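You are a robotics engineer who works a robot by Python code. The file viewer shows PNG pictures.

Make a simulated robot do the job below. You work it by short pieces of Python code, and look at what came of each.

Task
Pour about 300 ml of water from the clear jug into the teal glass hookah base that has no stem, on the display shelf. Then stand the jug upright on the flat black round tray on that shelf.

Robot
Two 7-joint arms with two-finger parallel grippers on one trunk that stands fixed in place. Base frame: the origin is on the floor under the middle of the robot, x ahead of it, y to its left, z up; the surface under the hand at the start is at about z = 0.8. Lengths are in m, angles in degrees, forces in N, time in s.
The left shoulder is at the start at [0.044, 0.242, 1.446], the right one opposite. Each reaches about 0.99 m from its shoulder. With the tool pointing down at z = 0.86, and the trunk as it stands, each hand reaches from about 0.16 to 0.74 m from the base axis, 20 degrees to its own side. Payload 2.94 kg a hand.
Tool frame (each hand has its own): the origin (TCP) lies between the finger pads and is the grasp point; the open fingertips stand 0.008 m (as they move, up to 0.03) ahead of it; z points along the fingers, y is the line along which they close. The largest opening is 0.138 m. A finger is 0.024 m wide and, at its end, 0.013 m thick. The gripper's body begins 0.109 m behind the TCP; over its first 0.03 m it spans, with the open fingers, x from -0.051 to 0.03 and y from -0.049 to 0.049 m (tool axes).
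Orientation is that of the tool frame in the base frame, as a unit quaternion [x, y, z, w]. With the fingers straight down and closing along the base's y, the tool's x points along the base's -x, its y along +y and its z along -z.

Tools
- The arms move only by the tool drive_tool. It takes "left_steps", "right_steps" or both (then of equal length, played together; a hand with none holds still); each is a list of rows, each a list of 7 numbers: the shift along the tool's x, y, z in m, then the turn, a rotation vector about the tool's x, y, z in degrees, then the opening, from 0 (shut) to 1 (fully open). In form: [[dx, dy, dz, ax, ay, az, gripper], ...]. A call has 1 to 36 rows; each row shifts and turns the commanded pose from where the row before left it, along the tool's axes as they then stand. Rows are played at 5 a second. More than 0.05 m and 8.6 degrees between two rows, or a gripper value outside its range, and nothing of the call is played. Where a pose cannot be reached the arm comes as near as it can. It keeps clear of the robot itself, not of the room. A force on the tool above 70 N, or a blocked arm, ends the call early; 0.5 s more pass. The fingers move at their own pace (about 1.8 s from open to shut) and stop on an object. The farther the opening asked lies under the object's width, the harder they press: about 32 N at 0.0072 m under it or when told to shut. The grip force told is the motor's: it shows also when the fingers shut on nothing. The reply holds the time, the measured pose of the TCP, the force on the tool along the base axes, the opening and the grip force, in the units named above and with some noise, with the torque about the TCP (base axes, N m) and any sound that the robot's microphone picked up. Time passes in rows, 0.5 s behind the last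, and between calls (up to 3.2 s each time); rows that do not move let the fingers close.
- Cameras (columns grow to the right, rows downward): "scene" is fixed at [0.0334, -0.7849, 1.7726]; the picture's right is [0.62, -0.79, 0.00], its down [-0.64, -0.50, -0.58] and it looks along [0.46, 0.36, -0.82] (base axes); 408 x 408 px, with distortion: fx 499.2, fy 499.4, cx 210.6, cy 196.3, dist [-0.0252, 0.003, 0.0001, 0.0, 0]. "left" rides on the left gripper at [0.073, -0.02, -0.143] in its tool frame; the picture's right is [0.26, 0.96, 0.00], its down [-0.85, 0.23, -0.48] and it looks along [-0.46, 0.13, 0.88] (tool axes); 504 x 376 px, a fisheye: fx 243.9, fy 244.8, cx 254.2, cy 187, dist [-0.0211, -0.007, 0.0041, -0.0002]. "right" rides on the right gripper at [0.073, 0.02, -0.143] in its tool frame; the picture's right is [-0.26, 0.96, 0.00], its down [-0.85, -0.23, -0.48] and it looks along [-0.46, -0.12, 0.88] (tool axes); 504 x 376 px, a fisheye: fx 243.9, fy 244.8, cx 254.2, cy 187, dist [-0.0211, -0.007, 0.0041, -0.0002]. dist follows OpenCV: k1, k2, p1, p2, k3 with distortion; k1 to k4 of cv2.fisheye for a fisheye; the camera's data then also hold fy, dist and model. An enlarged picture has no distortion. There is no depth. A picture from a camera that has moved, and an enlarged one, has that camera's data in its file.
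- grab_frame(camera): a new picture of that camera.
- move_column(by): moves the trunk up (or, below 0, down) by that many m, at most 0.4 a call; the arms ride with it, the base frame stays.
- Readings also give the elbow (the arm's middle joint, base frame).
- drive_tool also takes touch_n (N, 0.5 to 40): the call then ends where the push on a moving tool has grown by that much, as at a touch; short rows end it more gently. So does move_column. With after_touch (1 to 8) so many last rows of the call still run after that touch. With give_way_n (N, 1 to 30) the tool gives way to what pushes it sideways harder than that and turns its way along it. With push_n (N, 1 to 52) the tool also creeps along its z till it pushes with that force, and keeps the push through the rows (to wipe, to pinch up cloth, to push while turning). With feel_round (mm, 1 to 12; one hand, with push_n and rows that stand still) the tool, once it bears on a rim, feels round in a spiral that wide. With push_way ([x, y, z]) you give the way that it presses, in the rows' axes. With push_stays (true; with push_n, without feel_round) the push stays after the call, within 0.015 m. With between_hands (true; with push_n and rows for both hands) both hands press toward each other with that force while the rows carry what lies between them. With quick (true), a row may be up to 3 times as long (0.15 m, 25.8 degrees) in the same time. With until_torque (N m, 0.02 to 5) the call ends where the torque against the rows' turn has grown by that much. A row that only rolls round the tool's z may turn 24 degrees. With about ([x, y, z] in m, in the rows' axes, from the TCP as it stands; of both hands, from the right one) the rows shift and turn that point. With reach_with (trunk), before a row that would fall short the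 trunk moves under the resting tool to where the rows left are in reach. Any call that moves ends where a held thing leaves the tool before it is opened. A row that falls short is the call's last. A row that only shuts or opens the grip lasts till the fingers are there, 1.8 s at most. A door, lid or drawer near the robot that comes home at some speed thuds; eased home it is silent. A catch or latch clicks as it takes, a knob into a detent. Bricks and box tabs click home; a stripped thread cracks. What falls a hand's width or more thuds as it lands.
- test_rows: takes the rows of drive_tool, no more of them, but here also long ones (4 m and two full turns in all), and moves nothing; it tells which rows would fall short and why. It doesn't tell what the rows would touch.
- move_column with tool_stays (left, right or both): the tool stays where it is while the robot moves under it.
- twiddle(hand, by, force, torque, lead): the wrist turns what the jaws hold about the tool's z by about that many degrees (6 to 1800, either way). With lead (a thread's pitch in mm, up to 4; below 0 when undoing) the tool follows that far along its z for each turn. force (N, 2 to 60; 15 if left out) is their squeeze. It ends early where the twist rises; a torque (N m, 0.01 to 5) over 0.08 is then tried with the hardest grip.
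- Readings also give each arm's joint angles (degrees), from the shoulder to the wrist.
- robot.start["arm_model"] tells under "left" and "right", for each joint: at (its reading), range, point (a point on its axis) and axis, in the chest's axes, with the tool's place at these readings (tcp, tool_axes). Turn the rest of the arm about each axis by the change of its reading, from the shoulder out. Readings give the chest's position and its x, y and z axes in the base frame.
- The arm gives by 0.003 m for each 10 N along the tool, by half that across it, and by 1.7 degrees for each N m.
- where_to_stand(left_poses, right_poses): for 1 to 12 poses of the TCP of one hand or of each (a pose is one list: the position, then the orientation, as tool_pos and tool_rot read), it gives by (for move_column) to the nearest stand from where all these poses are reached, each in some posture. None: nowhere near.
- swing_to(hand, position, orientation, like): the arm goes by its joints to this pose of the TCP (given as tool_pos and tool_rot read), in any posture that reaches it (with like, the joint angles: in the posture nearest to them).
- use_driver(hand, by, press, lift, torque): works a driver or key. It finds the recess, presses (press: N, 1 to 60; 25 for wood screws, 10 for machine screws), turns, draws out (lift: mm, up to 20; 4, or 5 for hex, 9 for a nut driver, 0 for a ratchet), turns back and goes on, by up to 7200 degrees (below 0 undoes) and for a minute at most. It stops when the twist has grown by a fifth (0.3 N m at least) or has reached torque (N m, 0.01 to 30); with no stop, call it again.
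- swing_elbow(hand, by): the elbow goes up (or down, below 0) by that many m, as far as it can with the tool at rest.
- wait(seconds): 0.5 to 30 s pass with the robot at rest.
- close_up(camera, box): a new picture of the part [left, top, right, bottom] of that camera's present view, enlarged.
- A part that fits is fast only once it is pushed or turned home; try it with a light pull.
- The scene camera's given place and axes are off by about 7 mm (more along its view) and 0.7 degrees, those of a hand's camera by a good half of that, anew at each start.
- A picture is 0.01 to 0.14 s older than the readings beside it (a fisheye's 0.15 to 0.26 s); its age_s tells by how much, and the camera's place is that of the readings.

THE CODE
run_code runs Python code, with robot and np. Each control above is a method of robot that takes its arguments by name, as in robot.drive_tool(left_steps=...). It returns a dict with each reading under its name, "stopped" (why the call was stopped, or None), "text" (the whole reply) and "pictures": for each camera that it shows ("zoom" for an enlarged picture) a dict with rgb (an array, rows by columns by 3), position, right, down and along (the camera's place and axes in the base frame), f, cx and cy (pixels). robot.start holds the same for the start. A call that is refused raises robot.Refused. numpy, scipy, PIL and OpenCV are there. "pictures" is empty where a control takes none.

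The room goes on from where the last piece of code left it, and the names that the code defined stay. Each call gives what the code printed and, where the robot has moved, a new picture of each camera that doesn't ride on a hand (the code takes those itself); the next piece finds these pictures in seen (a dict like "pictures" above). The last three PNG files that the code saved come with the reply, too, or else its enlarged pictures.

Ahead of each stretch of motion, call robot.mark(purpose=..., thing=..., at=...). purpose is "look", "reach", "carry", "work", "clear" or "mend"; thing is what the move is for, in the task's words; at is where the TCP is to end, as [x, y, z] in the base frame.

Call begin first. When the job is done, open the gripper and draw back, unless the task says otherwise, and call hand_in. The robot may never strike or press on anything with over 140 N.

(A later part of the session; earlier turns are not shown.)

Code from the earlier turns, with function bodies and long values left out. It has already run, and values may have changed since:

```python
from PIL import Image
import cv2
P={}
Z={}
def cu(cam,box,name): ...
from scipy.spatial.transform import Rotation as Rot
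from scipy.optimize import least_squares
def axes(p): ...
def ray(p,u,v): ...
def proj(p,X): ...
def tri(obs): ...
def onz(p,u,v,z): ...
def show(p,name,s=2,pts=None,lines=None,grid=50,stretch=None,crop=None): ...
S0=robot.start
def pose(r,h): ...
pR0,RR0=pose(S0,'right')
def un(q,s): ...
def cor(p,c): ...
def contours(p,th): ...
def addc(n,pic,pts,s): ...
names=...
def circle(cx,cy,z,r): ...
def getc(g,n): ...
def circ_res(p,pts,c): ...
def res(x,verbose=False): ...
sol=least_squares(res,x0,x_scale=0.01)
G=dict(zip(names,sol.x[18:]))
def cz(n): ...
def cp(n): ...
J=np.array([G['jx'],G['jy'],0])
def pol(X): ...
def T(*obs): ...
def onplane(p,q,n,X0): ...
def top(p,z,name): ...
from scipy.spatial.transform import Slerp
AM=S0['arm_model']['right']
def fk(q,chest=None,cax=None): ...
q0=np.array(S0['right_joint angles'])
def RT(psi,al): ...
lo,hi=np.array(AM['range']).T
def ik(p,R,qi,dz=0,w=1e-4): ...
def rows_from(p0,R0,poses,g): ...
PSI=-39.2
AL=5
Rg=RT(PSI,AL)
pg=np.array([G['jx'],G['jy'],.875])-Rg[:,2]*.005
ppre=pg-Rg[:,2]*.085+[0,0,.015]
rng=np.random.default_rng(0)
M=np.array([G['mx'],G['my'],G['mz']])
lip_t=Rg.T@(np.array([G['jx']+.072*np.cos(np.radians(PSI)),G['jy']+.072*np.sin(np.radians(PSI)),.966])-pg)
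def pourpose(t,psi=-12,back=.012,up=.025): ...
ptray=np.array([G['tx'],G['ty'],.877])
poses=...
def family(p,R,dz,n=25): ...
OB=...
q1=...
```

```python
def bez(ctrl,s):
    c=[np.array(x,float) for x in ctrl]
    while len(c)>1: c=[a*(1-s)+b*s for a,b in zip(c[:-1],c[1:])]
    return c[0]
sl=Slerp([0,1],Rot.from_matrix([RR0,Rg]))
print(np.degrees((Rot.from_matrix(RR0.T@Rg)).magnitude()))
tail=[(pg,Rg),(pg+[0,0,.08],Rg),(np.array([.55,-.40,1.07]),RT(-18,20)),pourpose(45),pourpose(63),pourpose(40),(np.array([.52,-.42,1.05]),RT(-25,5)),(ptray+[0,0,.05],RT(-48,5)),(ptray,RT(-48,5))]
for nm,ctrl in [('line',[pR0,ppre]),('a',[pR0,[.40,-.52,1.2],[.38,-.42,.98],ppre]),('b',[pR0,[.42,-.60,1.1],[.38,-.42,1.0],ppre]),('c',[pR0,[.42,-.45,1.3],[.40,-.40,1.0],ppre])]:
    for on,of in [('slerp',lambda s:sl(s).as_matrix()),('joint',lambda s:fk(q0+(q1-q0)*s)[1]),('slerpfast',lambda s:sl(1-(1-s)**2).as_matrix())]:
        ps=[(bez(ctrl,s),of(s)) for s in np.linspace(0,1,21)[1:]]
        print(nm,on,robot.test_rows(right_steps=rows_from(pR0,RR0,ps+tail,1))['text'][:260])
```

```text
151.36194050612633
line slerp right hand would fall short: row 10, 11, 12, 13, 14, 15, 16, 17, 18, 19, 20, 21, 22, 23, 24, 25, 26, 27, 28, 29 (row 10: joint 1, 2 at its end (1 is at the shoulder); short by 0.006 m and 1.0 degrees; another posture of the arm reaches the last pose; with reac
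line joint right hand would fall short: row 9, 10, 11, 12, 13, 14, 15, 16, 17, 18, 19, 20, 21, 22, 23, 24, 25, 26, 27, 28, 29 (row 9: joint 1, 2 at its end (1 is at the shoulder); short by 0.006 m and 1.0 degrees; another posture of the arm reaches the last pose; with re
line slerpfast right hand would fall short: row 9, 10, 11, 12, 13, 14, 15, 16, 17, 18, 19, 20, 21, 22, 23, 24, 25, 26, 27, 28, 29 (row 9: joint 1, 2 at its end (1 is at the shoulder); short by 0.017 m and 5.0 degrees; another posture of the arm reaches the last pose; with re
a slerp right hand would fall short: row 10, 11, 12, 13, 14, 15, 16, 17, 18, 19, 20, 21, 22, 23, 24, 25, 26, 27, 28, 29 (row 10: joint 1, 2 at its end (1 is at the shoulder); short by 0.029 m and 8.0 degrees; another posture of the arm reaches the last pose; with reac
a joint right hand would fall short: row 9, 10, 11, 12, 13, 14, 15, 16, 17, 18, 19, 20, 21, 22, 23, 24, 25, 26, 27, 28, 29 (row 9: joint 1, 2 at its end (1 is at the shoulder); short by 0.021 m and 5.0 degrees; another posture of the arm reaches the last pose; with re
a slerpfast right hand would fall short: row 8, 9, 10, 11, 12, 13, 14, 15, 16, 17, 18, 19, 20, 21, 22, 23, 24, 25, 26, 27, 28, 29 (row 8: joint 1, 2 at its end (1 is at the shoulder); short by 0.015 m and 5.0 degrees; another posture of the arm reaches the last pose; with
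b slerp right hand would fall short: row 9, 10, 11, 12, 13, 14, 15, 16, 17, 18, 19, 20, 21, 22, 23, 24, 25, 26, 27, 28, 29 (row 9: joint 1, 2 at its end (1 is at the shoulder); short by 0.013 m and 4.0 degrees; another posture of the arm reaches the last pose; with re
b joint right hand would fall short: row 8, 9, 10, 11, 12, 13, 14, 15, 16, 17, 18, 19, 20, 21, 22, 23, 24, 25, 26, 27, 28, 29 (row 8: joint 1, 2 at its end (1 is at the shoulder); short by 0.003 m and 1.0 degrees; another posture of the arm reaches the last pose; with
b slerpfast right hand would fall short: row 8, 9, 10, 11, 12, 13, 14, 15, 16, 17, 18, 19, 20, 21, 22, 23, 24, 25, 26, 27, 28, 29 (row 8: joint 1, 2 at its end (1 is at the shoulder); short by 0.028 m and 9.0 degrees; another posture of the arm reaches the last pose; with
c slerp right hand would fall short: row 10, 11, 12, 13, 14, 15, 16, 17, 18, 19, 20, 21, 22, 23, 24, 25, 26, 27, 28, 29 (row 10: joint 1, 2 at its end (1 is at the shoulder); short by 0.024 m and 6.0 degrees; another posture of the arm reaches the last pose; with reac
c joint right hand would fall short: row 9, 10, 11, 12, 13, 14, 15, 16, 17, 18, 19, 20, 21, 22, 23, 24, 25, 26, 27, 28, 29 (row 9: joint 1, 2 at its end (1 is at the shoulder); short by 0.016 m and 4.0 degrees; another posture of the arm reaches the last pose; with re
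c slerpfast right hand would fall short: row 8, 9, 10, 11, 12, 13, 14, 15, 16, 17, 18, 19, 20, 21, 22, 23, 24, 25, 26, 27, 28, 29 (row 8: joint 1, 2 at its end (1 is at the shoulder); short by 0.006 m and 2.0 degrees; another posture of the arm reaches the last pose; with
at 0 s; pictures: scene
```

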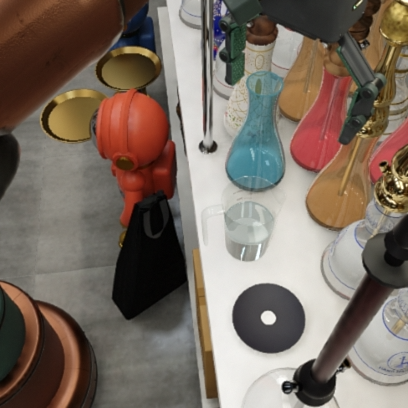

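```python
from scipy.optimize import minimize
def ang(A,B): return Rot.from_matrix(A.T@B).magnitude()
def bodypts(q):
    p,R,pts,_=fk(q)
    L=[(p+R@np.array(v),r) for v,r in [((0,.08,0),.02),((0,-.08,0),.02),((0,.08,-.07),.025),((0,-.08,-.07),.025),((0,0,-.15),.07),((.08,.02,-.16),.035)]]
    L+=[(pts[5]*(1-s)+pts[3]*s,.06) for s in np.linspace(0,1,5)]
    return p,R,pts,L
def clear(L): return min(np.hypot(x[0]-o[0],x[1]-o[1])-o[2]-r for x,r in L for o in OB.values())
def cost(qm,v=False):
    c=0;pp,Rp=pR0,RR0
    for s in np.linspace(0,1,7)[1:]:
        p,R,pts,L=bodypts(q0+(qm-q0)*s)
        c+=np.linalg.norm(p-pp)+.15*ang(Rp,R);pp,Rp=p,R
        c+=50*max(0,.09-clear(L))**2+50*max(0,1.10-p[2])**2
        if v: print(round(s,2),p.round(3),R[:,2].round(2),'wr',pts[5].round(2),'el',pts[3].round(2),round(clear(L),3))
    c+=np.linalg.norm(pp-ppre)+.15*ang(Rp,Rg)
    c+=3*np.sum((pp-np.array([.40,-.50,1.13]))**2)
    c+=2e-5*np.sum((qm-q1)**2*np.array([1,2,1,.3,.3,.3,.3]))+1e-3*np.sum(np.maximum(0,qm-hi+10)**2+np.maximum(0,lo+10-qm)**2)
    return c
o=minimize(lambda x:cost(x*50),(q0+q1)/100,method='BFGS');qm=o.x*50
print(qm.round(1),cost(qm,True))
pm,Rm,_,_=fk(qm);print(np.degrees(ang(RR0,Rm)),np.degrees(ang(Rm,Rg)))
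sl2=Slerp([0,1],Rot.from_matrix([Rm,Rg]));q=qm
for s in np.linspace(0,1,7)[1:]:
    q,e,el=ik(pm+(ppre-pm)*s,sl2(s).as_matrix(),q);print(q.round(0),round(e,4),el.round(2),round(clear(bodypts(q)[3]),3))
for p,R in tail:
    q,e,el=ik(p,R,q);print(q.round(0),round(e,4),el.round(2),round(clear(bodypts(q)[3]),3))
```

```text
0.17 [ 0.398 -0.634  1.314] [-0.06 -0.1  -0.99] wr [ 0.41 -0.61  1.57] el [ 0.06 -0.6   1.56] 0.071
0.33 [ 0.386 -0.647  1.254] [-0.08 -0.2  -0.98] wr [ 0.41 -0.6   1.51] el [ 0.05 -0.61  1.5 ] 0.069
0.5 [ 0.384 -0.641  1.203] [-0.05 -0.28 -0.96] wr [ 0.4  -0.57  1.45] el [ 0.04 -0.62  1.44] 0.081
0.67 [ 0.391 -0.619  1.165] [ 0.02 -0.35 -0.94] wr [ 0.38 -0.53  1.41] el [ 0.04 -0.62  1.38] 0.099
0.83 [ 0.402 -0.583  1.142] [ 0.14 -0.39 -0.91] wr [ 0.37 -0.48  1.38] el [ 0.04 -0.61  1.32] 0.122
1.0 [ 0.413 -0.538  1.136] [ 0.28 -0.41 -0.87] wr [ 0.34 -0.43  1.36] el [ 0.04 -0.59  1.26] 0.149
[  -3.7   64.8   -2.2  135.3   36.9 -105.1  -27.4] 1.2250153006722742
67.10580175992675 90.24246683645083
[  -1.   65.  -20.  134.   18. -103.  -30.] 0.0 [ 0.05 -0.58  1.25] 0.167
[   2.   62.  -37.  129.    0. -101.  -34.] 0.0 [ 0.06 -0.57  1.23] 0.177
[  5.  59. -50. 120. -16. -99. -37.] 0.0 [ 0.07 -0.56  1.21] 0.159
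[  8.  55. -61. 109. -29. -97. -39.] 0.0 [ 0.08 -0.54  1.19] 0.147
[ 10.  51. -70.  96. -39. -94. -41.] 0.0 [ 0.09 -0.52  1.17] 0.141
[ 13.  47. -78.  82. -48. -92. -42.] 0.0 [ 0.11 -0.5   1.15] 0.141
[ 18.  45. -77.  67. -45. -81. -36.] 0.0 [ 0.14 -0.48  1.15] 0.08
[ 18.  54. -74.  85. -42. -85. -44.] 0.0 [ 0.13 -0.53  1.2 ] 0.08
[ 25.  73. -74. 118. -30. -72. -62.] 0.0 [ 0.14 -0.59  1.31] 0.1
[ 45.  79. -72. 125.  25. -62. -89.] 0.0 [ 0.19 -0.59  1.39] 0.07
[  57.   79.  -66.  120.   62.  -70. -108.] 0.0 [ 0.22 -0.58  1.43] 0.04
[ 36.  76. -66. 124.  15. -63. -88.] 0.0 [ 0.18 -0.59  1.35] 0.069
[ 20.  65. -77. 108. -47. -85. -52.] 0.0 [ 0.13 -0.57  1.25] 0.109
[  8.  63. -74.  82. -41. -85. -29.] 0.0 [ 0.07 -0.57  1.23] 0.048
[  9.  57. -76.  70. -42. -82. -25.] 0.0 [ 0.08 -0.54  1.19] 0.048
at 0 s; pictures: none, as the robot has not moved
```

```python
robot.mark(purpose='reach',thing='clear jug',at=[float(v) for v in pg])
r=robot.swing_to(hand='right',position=[float(v) for v in pm],orientation=[float(v) for v in Rot.from_matrix(Rm).as_quat()],like=[float(v) for v in qm])
print(r['text']);last=r
def gf(c,name,s=2):
    p=robot.grab_frame(camera=c)['pictures'][c];P[name]=p
    Image.fromarray(p['rgb']).resize((p['rgb'].shape[1]*s,p['rgb'].shape[0]*s),Image.LANCZOS).save(name+'.png');return p
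gf('right','r1');
```

```text
time: 2.8
left_tool_pos: [0.5915, -0.0886, 1.3841]
left_tool_rot: [0.0, 1.0, 0.001, -0.001]
left_ft_force: [0.0, -0.5, -0.2]
left_ft_torque: [0.01, -0.01, 0.03]
left_finger_gap: 0.1381
left_grip_force: 0.1
left_joint angles: [97.2, 15.1, -48.0, 69.2, 87.0, -115.0, 74.0]
left_elbow: [0.4096, 0.1845, 1.4953]
right_tool_pos: [0.4135, -0.5392, 1.1343]
right_tool_rot: [-0.491, 0.832, -0.257, 0.017]
right_ft_force: [0.3, -0.8, -0.5]
right_ft_torque: [0.03, 0.03, 0.0]
right_finger_gap: 0.1381
right_grip_force: 0.0
right_joint angles: [-3.6, 65.6, -3.0, 135.3, 37.2, -104.4, -26.7]
right_elbow: [0.0344, -0.5934, 1.2644]
trunk travel left (down, up): [-0.593, 0.141]
chest position: [0.0032, 0.0008, 1.4208]
chest axes: [[1.0, 0.0, -0.0051], [0.0, 1.0, 0.0004], [0.0051, -0.0004, 1.0]]
at 3 s; pictures: scene, r1.png
```

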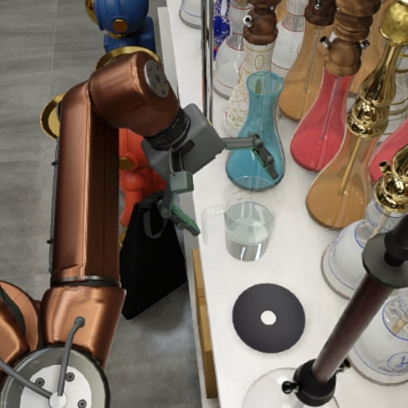

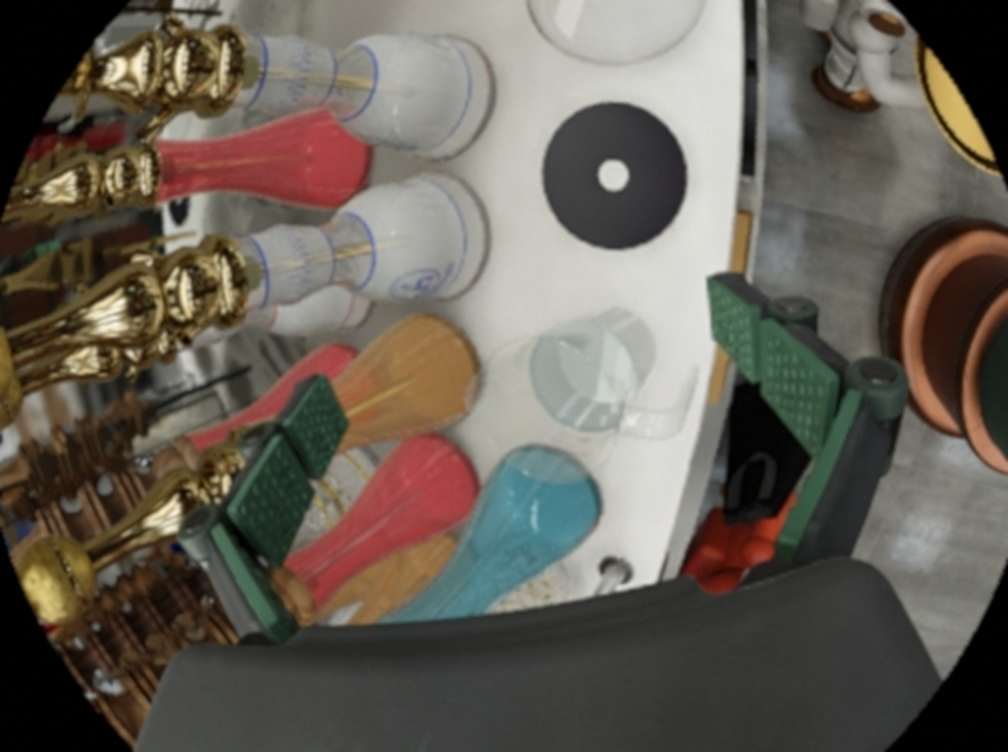

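```python
cu('right',[232,135,362,265],'rj1');cu('right',[262,42,352,132],'rt1')
def overlay(n,cs,s=2,stretch=None,extra=None):
    pts=np.vstack([proj(cz(n),circle(*getc(G,c))[::4]) for c in cs]+([proj(cz(n),extra)] if extra is not None else []))
    show(Z[n],n,s,pts=pts,stretch=stretch)
def jp(r,a,z): return J+np.array([r*np.cos(np.radians(a)),r*np.sin(np.radians(a)),z])
hprof=np.array([jp(r,141,z) for r,z in [(.06,.962),(.0894,.96),(.0986,.952),(.102,.94),(.1006,.893),(.098,.833)]]+[jp(.072,PSI,.966)])
overlay('rj1',['rim','wat','bot'],stretch=(70,220),extra=hprof);overlay('rt1',['tray','hole'])
pc,Rc=pose(last,'right')
sl2=Slerp([0,1],Rot.from_matrix([Rc,Rg]))
ppre=pg-Rg[:,2]*.085+[0,0,.005]
ctrl=[pc,[.405,-.48,1.05],ppre-Rg[:,2]*.06+[0,0,.04],ppre]
ss=np.linspace(0,1,21)[1:]; ss=(1-np.cos(np.pi*ss))/2
ps=[(bez(ctrl,s),sl2(min(1,1-(1-s)**1.3)).as_matrix()) for s in ss]
jugpts=np.vstack([circle(G['jx'],G['jy'],z,.051+(z-.8)*.055)[::6] for z in np.linspace(.8,.966,10)]+[hprof])
for p,R in ps:
    f=np.array([[0,sy*y,z] for sy in (-1,1) for y,z in [(.076,0),(.08,-.03),(.08,-.07),(.06,-.09)]])@R.T+p
    print(p.round(3),round(np.min(np.linalg.norm(f[:,None]-jugpts[None],axis=2)),3))
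rows=rows_from(pc,Rc,ps,1)
print(np.linalg.norm(np.array(rows)[:,:3],axis=1).max(),np.linalg.norm(np.array(rows)[:,3:6],axis=1).max())
print(robot.test_rows(right_steps=rows_from(pc,Rc,ps+tail,1))['text'])
```

```text
rj1 (504, 504, 3) {'position': array([ 0.3208, -0.5321,  1.2674]), 'right': array([-0.6447,  0.5894, -0.4868]), 'down': array([0.4936, 0.8072, 0.3236]), 'along': array([ 0.5838, -0.0317, -0.8113]), 'f': 853.8, 'cx': 80.6, 'cy': 198.6, 'age_s': 0.171}
rt1 (504, 504, 3) {'position': array([ 0.3208, -0.5321,  1.2674]), 'right': array([-0.6447,  0.5894, -0.4868]), 'down': array([0.4936, 0.8072, 0.3236]), 'along': array([ 0.5838, -0.0317, -0.8113]), 'f': 1000.3, 'cx': -12.8, 'cy': 732.6, 'age_s': 0.171}
[ 0.413 -0.538  1.133] 0.18
[ 0.413 -0.535  1.128] 0.176
[ 0.412 -0.529  1.12 ] 0.171
[ 0.412 -0.522  1.109] 0.165
[ 0.411 -0.513  1.095] 0.157
[ 0.411 -0.502  1.079] 0.149
[ 0.411 -0.491  1.06 ] 0.13
[ 0.413 -0.479  1.04 ] 0.108
[ 0.415 -0.467  1.018] 0.086
[ 0.418 -0.457  0.996] 0.067
[ 0.422 -0.448  0.976] 0.057
[ 0.427 -0.442  0.956] 0.057
[ 0.433 -0.438  0.939] 0.062
[ 0.439 -0.437  0.924] 0.068
[ 0.445 -0.437  0.912] 0.07
[ 0.451 -0.439  0.903] 0.069
[ 0.456 -0.442  0.896] 0.067
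[ 0.46  -0.445  0.891] 0.065
[ 0.462 -0.447  0.889] 0.062
[ 0.463 -0.447  0.888] 0.062
0.0244580394377271 7.725369410544027
every row is in reach
at 3 s; pictures: scene, rj1.png, rt1.png
```

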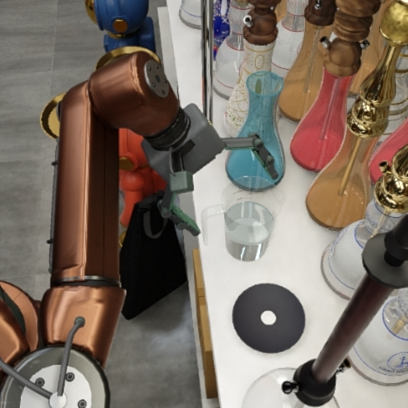

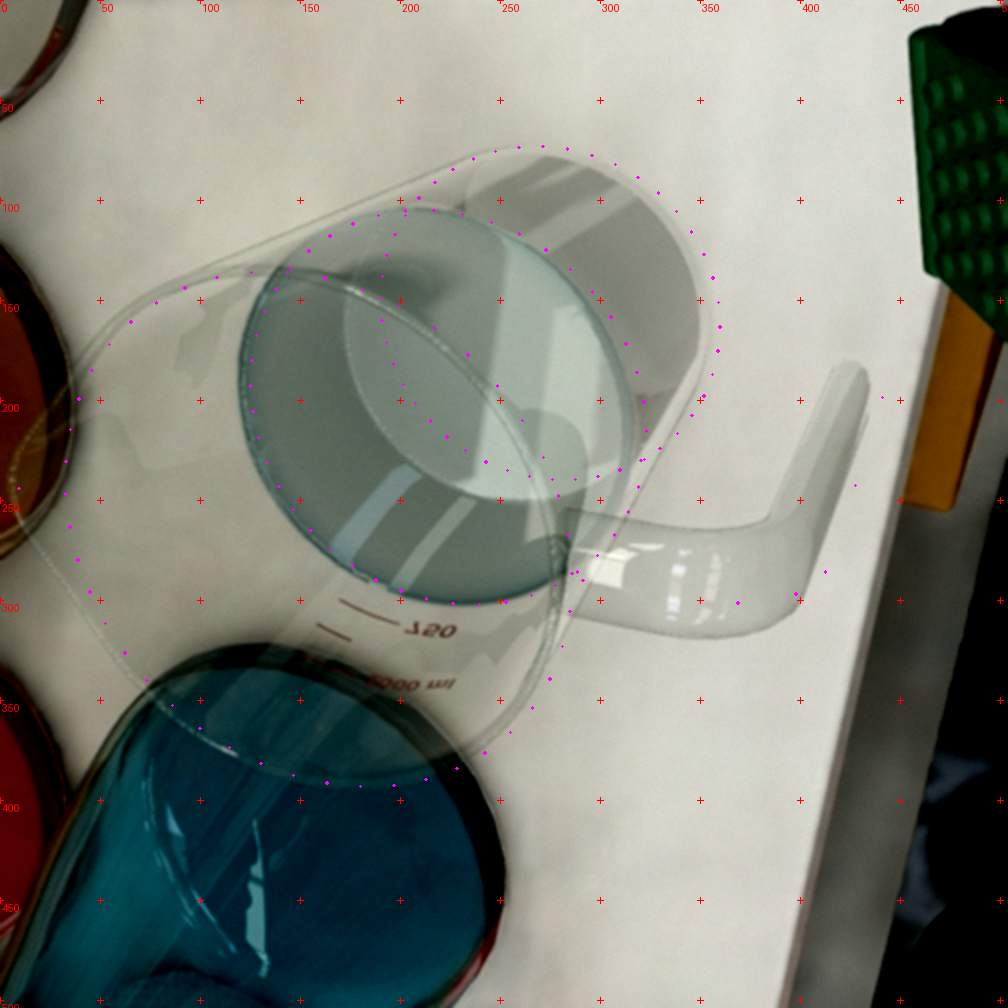

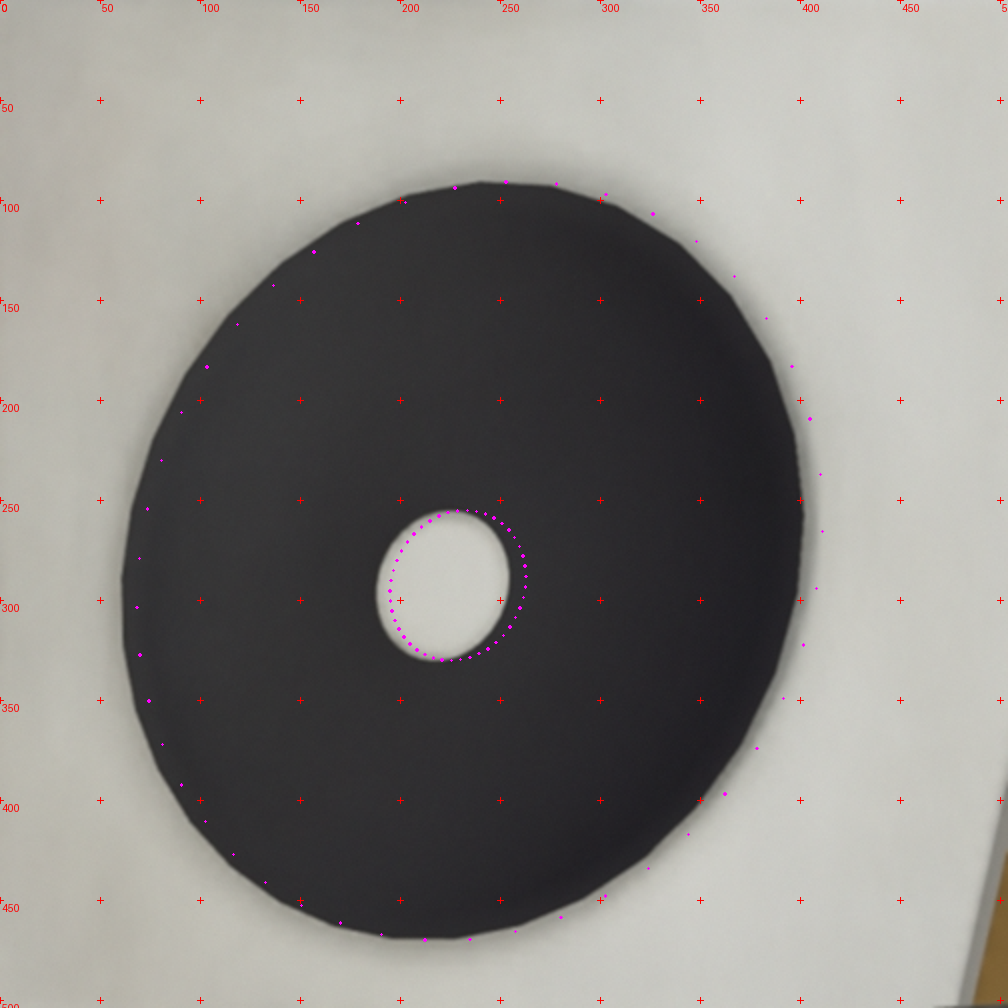

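```python
def brief(r):
    print('t',r['time'],'stopped',r['stopped'])
    for k in r:
        if k.startswith('right') or k not in S0: print('  ',k,r[k])
r=robot.drive_tool(right_steps=rows);last=r;brief(r)
r=robot.wait(seconds=2);last=r;print(r['text']);W0=r
gf('right','r2');gf('left','l2');
```

```text
t 7.2 stopped None
   right_tool_pos [0.4625, -0.4457, 0.8912]
   right_tool_rot [0.693, -0.249, 0.637, 0.228]
   right_ft_force [0.7, 0.8, -0.5]
   right_ft_torque [0.0, 0.01, 0.01]
   right_finger_gap 0.1381
   right_grip_force 0.2
   right_joint angles [16.9, 46.4, -84.2, 80.5, -43.3, -95.1, -38.2]
   right_elbow [0.1322, -0.4895, 1.1558]
   right joints allow a turn about the tool's z of [220.0, -170.0]
time: 9.2
left_tool_pos: [0.5916, -0.0884, 1.3842]
left_tool_rot: [0.0, 1.0, 0.001, -0.001]
left_ft_force: [-0.1, 0.7, 0.0]
left_mean force: [-0.02, 0.0, 0.03]
left_ft_torque: [0.02, -0.01, 0.0]
left_finger_gap: 0.1381
left_grip_force: 0.1
left_joint angles: [97.2, 15.1, -48.0, 69.1, 87.0, -115.0, 74.0]
left_elbow: [0.4096, 0.1845, 1.4953]
right_tool_pos: [0.4629, -0.4462, 0.8907]
right_tool_rot: [0.694, -0.249, 0.637, 0.228]
right_ft_force: [-0.3, 1.5, 0.5]
right_mean force: [-0.03, 0.03, -0.09]
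right_ft_torque: [0.02, -0.01, -0.02]
right_finger_gap: 0.1381
right_grip_force: 0.0
right_joint angles: [16.9, 46.4, -84.2, 80.4, -43.3, -95.0, -38.2]
right_elbow: [0.1322, -0.4895, 1.1558]
trunk travel left (down, up): [-0.593, 0.141]
chest position: [0.0032, 0.0009, 1.4205]
chest axes: [[1.0, 0.0, -0.0051], [0.0, 1.0, 0.0003], [0.0051, -0.0003, 1.0]]
at 9 s; pictures: scene, r2.png, l2.png
```

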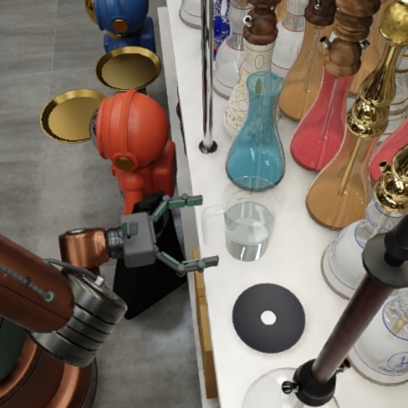

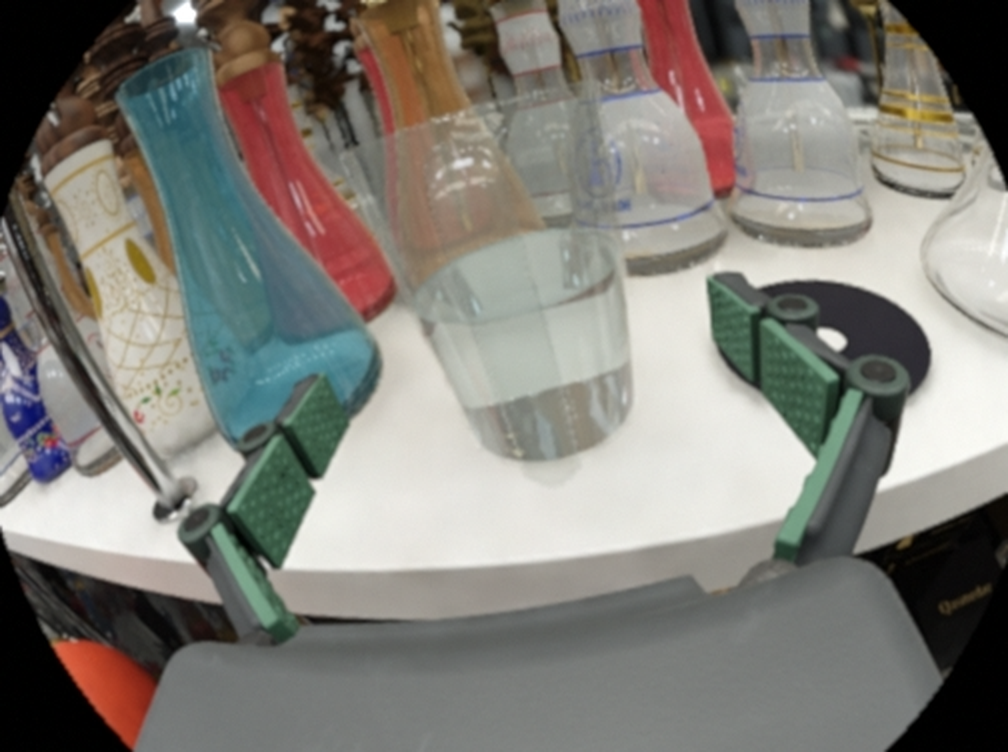

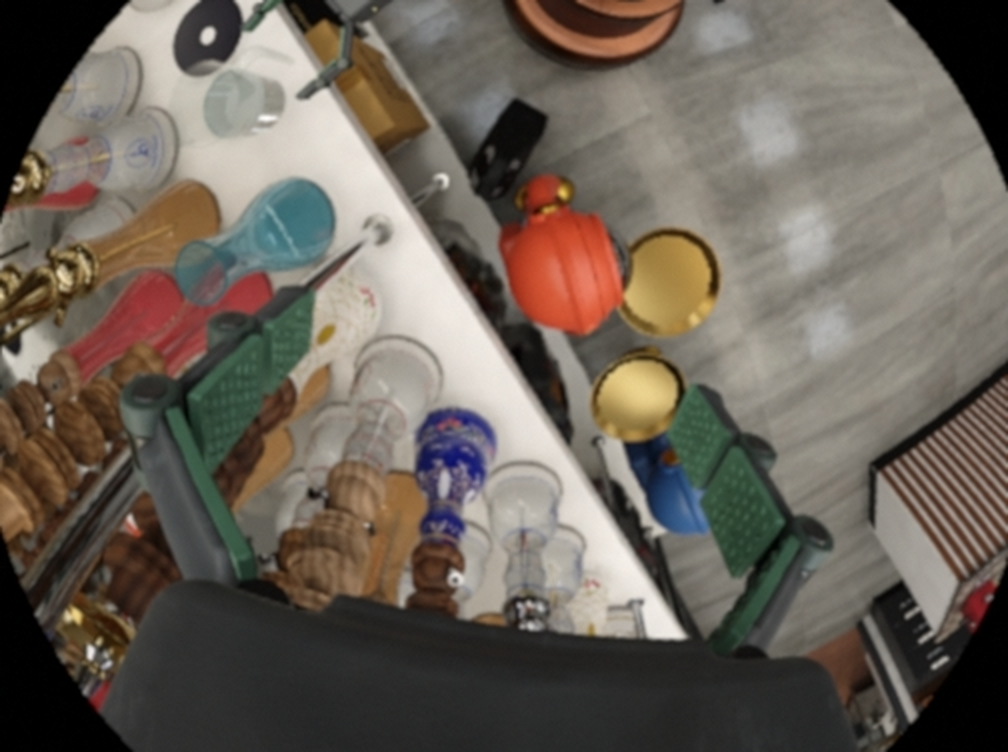

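```python
cu('right',[140,30,360,250],'rj2');cu('right',[45,10,125,90],'rm2');cu('right',[355,115,475,235],'rt2')
overlay('rj2',['rim','wat','bot'],extra=hprof);overlay('rm2',['mouth']);overlay('rt2',['tray','hole'])
```

```text
rj2 (504, 504, 3) {'position': array([ 0.347 , -0.3752,  0.9753]), 'right': array([-0.6319, -0.7299, -0.2608]), 'down': array([-0.2763,  0.5266, -0.804 ]), 'along': array([ 0.7241, -0.436 , -0.5344]), 'f': 428.5, 'cx': 263.5, 'cy': 370.9, 'age_s': 0.189}
rm2 (504, 504, 3) {'position': array([ 0.347 , -0.3752,  0.9753]), 'right': array([-0.6319, -0.7299, -0.2608]), 'down': array([-0.2763,  0.5266, -0.804 ]), 'along': array([ 0.7241, -0.436 , -0.5344]), 'f': 301.6, 'cx': 646.5, 'cy': 646.5, 'age_s': 0.189}
rt2 (504, 504, 3) {'position': array([ 0.347 , -0.3752,  0.9753]), 'right': array([-0.6319, -0.7299, -0.2608]), 'down': array([-0.2763,  0.5266, -0.804 ]), 'along': array([ 0.7241, -0.436 , -0.5344]), 'f': 525.2, 'cx': -231.8, 'cy': 294.1, 'age_s': 0.189}
at 9 s; pictures: rj2.png, rm2.png, rt2.png
```

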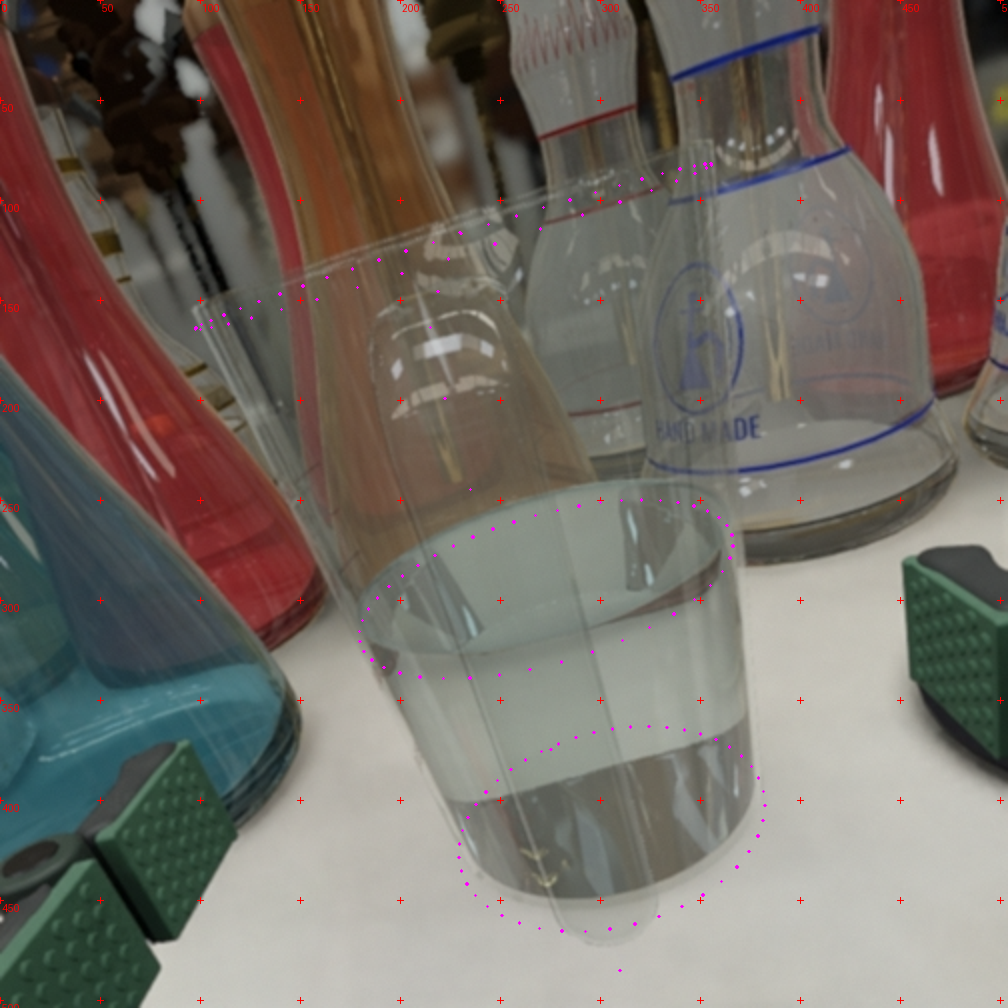

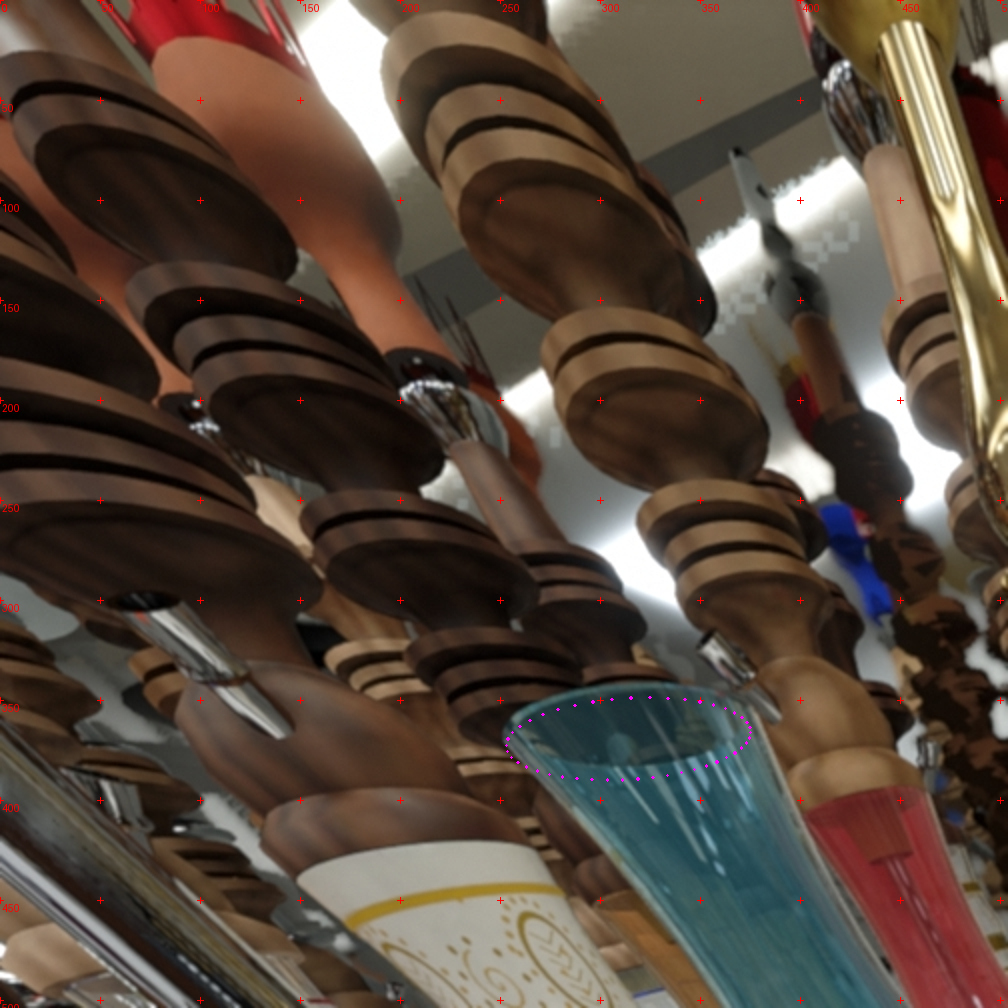

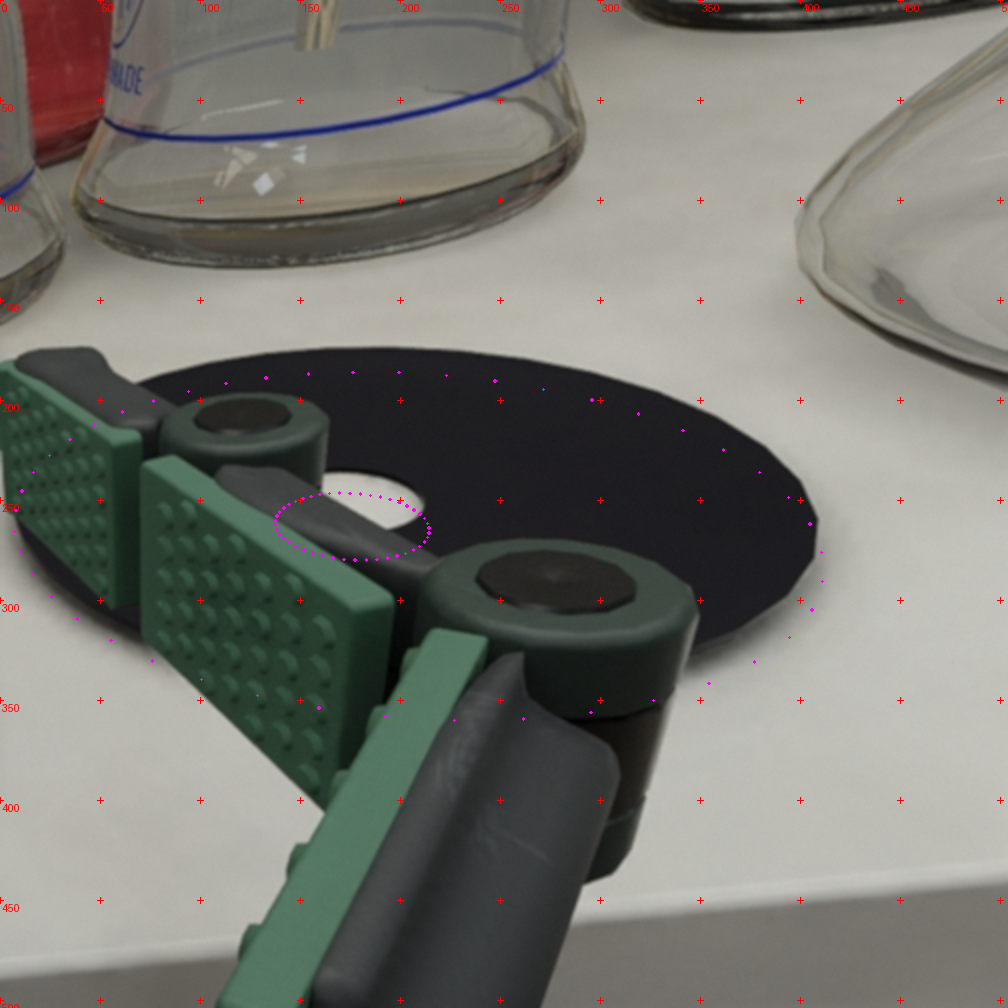

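```python
addc('wat','rj1',[(420,208),(340,222),(280,268),(245,335),(240,400),(270,485),(350,570),(460,604),(550,585),(615,520),(632,440),(610,350),(550,268),(480,222)],2)
addc('rim','rj1',[(260,270),(180,285),(115,330),(78,390),(350,290),(440,345),(510,420),(553,520),(553,620),(520,705),(450,768),(360,785),(230,751),(150,690)],2)
addc('bot','rj1',[(540,146),(620,170),(680,230),(708,320)],2)
cs=[c for c in contours(Z['rt1'],115) if cv2.pointPolygonTest(c,(221,292),False)>0]
o=cs[-2][:,0]; h=cs[-1][:,0];addc('tray','rt1',o[::len(o)//16],1); addc('hole','rt1',h[::len(h)//10],1)
addc('wat','rj2',[(640,480),(560,487),(460,525),(390,570),(358,618),(385,648),(450,656),(550,640),(650,605),(712,565),(728,525),(700,490)],2)
addc('rim','rj2',[(197,309),(300,267),(420,228),(560,184),(650,157),(706,143)],2)
addc('bot','rj2',[(470,875),(510,900),(560,911),(680,885),(735,845),(760,800)],2)
addc('mouth','rm2',[(510,724),(560,697),(640,684),(720,692),(750,716),(700,752),(620,764)],2)
addc('tray','rt2',[(200,367),(300,350),(400,347),(520,358),(640,387),(740,431),(800,480),(818,530),(790,598),(735,637),(30,545),(85,593)],2)
addc('hole','rt2',[(340,472),(390,479),(424,503),(400,526)],2)
def circ_res(p,pts,c):
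    Q=proj(p,circle(*c));A=Q[:-1];B=Q[1:];t=B-A;L=(t**2).sum(1)
    e=pts[:,None]-A[None];s=np.clip((e*t).sum(2)/L,0,1);d=e-s[...,None]*t;D=np.linalg.norm(d,axis=2);k=D.argmin(1);i=np.arange(len(pts))
    return D[i,k]*np.sign(d[i,k,0]*t[k,1]-d[i,k,1]*t[k,0])
xi=sol.x.copy()
for n in ['rimz','watz','botz','mz','tz','hz']: xi[18+names.index(n)]+=.006
sol=least_squares(res,xi,x_scale=0.01,loss='soft_l1',f_scale=2)
res(sol.x,True)
C=sol.x[:18].reshape(3,6);G=dict(zip(names,sol.x[18:]))
print(C[:,:3],np.degrees(C[:,3:]));print({k:round(float(v),4) for k,v in G.items()})
J=np.array([G['jx'],G['jy'],0])
print('750 end',T(('sj',(607,347),3),('rj',(634,686),2),('rj1',(398,624),2)))
print('875 end',T(('sj',(657,291),3),('rj',(630,731),2),('rj1',(351,641),2)))
print('handle root+',T(('sj',(312,427),3),('rj',(675,425),2),('lj2',(536,467),2)))
print('handle root-',T(('sj',(358,555),3),('rj',(583,375),2),('lj2',(452,373),2)))
for q in [(45,420),(20,450),(11,485),(20,520),(60,575)]: print(pol(onz(cz('rj1'),*un(q,2),G['rimz'])))
a=np.radians(141); n=np.array([-np.sin(a),np.cos(a),0])
for q in [(790,615),(815,575),(840,490),(868,390),(850,362),(830,380),(770,518)]: print(q,pol(onplane(cz('rj1'),un(q,2),n,J)))
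```

```text
rim sj 0.56 0.03
wat sj 1.0 0.49
bot sj 0.58 0.35
rim rj 1.24 -0.13
wat rj 0.74 0.31
bot rj 0.75 -0.39
rim lj2 0.85 -0.46
wat lj2 1.1 -1.36
mouth sf1 0.95 -0.01
mouth lf1 0.56 -0.25
mouth rf2 0.81 0.19
mouth sg 0.62 -0.12
tray st 1.5 -0.74
hole st 0.69 -0.02
tray rt 0.48 0.21
hole rt 0.35 -0.27
tray lj 0.32 -0.01
hole lj 0.5 0.05
wat rj1 1.24 0.19
rim rj1 1.19 0.65
bot rj1 0.63 -0.19
tray rt1 0.94 0.55
hole rt1 0.87 0.11
wat rj2 1.28 -0.23
rim rj2 0.32 -0.19
bot rj2 0.26 -0.05
mouth rm2 1.61 -0.59
tray rt2 1.23 -0.24
hole rt2 0.58 0.73
pads 2.5184826259173434
[[ 0.0074 -0.0071  0.0037]
 [ 0.0027 -0.0033 -0.0011]
 [-0.0025  0.0011  0.002 ]] [[-0.1671  0.0194  0.214 ]
 [ 0.2156 -0.1389 -0.0288]
 [ 0.1343 -0.0514 -0.0115]]
{'jx': 0.5331, 'jy': -0.505, 'rimz': 0.9699, 'rimr': 0.0587, 'watz': 0.8889, 'watr': 0.0522, 'botz': 0.8033, 'botr': 0.0504, 'mx': 0.7143, 'my': -0.4021, 'mz': 1.0841, 'mr': 0.0359, 'tx': 0.4175, 'ty': -0.6423, 'tz': 0.8078, 'tr': 0.0745, 'hz': 0.8024, 'hr': 0.015, 'z1': 0.0079, 'z2': -0.025, 'z3': -0.032, 'z4': -0.0655, 'w': 0.0117, 'y': 0.0701}
750 end (array([ 0.5706, -0.4645,  0.8987]), [0.0001, 0.0001, 0.0002], 'r=0.0552 a=47.1 z=0.8987')
875 end (array([ 0.5766, -0.4693,  0.9117]), [0.0001, 0.0001, 0.0], 'r=0.0563 a=39.4 z=0.9117')
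handle root+ (array([ 0.4964, -0.4603,  0.9579]), [0.0003, 0.0004, 0.0002], 'r=0.0579 a=129.4 z=0.9579')
handle root- (array([ 0.4821, -0.4784,  0.958 ]), [0.0007, 0.0009, 0.0003], 'r=0.0575 a=152.5 z=0.9580')
r=0.0626 a=-56.6 z=0.9699
r=0.0680 a=-47.9 z=0.9699
r=0.0706 a=-40.1 z=0.9699
r=0.0693 a=-33.0 z=0.9699
r=0.0621 a=-20.7 z=0.9699
(790, 615) r=0.1008 a=141.0 z=0.9638
(815, 575) r=0.1021 a=141.0 z=0.9449
(840, 490) r=0.0997 a=141.0 z=0.9003
(868, 390) r=0.0959 a=141.0 z=0.8334
(850, 362) r=0.0886 a=141.0 z=0.8131
(830, 380) r=0.0862 a=141.0 z=0.8290
(770, 518) r=0.0890 a=141.0 z=0.9208
at 9 s; pictures: none, as the robot has not moved
```

```python
def ease(n): return (1-np.cos(np.pi*np.linspace(0,1,n+1)[1:]))/2
def line(p0,R0,p1,R1,n):
    s_=Slerp([0,1],Rot.from_matrix([R0,R1])); return [(p0+(p1-p0)*s,s_(s).as_matrix()) for s in ease(n)]
fl=lambda v:[float(x) for x in v]
pg=np.array([G['jx'],G['jy'],.881])-Rg[:,2]*.005
pc,Rc=pose(last,'right')
rows=rows_from(pc,Rc,line(pc,Rc,pg,Rg,9),1)+[[0,0,0,0,0,0,.68]]
robot.mark(purpose='reach',thing='clear jug',at=fl(pg))
r=robot.drive_tool(right_steps=rows);last=r;brief(r);print(pg)
gf('right','r3');cu('scene',[150,150,300,300],'sj3');overlay('sj3',['rim','wat','bot'])
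cu('left',[85,5,185,105],'lj3');overlay('lj3',['rim','wat','bot'])
```

```text
t 12.2 stopped None
   right_tool_pos [0.5297, -0.5023, 0.8795]
   right_tool_rot [0.695, -0.248, 0.636, 0.226]
   right_ft_force [-1.6, -1.8, 1.5]
   right_ft_torque [-0.01, -0.02, -0.05]
   right_finger_gap 0.1105
   right_grip_force 30.3
   right_joint angles [21.2, 46.4, -82.7, 68.7, -40.8, -83.2, -33.9]
   right_elbow [0.1543, -0.4905, 1.1663]
   right joints allow a turn about the tool's z of [220.0, -170.0]
[ 0.5292 -0.5019  0.8814]
sj3 (408, 408, 3) {'position': array([ 0.0334, -0.7849,  1.7726]), 'right': array([ 0.616 , -0.7878,  0.    ]), 'down': array([-0.6423, -0.5022, -0.579 ]), 'along': array([ 0.4561,  0.3566, -0.8154]), 'f': 1355.7, 'cx': 164.6, 'cy': 125.7, 'age_s': 0.033}
lj3 (504, 504, 3) {'position': array([ 0.5204, -0.1083,  1.5273]), 'right': array([-0.2616,  0.9652,  0.0006]), 'down': array([0.8495, 0.2301, 0.4747]), 'along': array([ 0.4581,  0.1246, -0.8802]), 'f': 561.1, 'cx': 666.8, 'cy': 705.8, 'age_s': 0.222}
at 12 s; pictures: scene, r3.png, sj3.png, lj3.png
```

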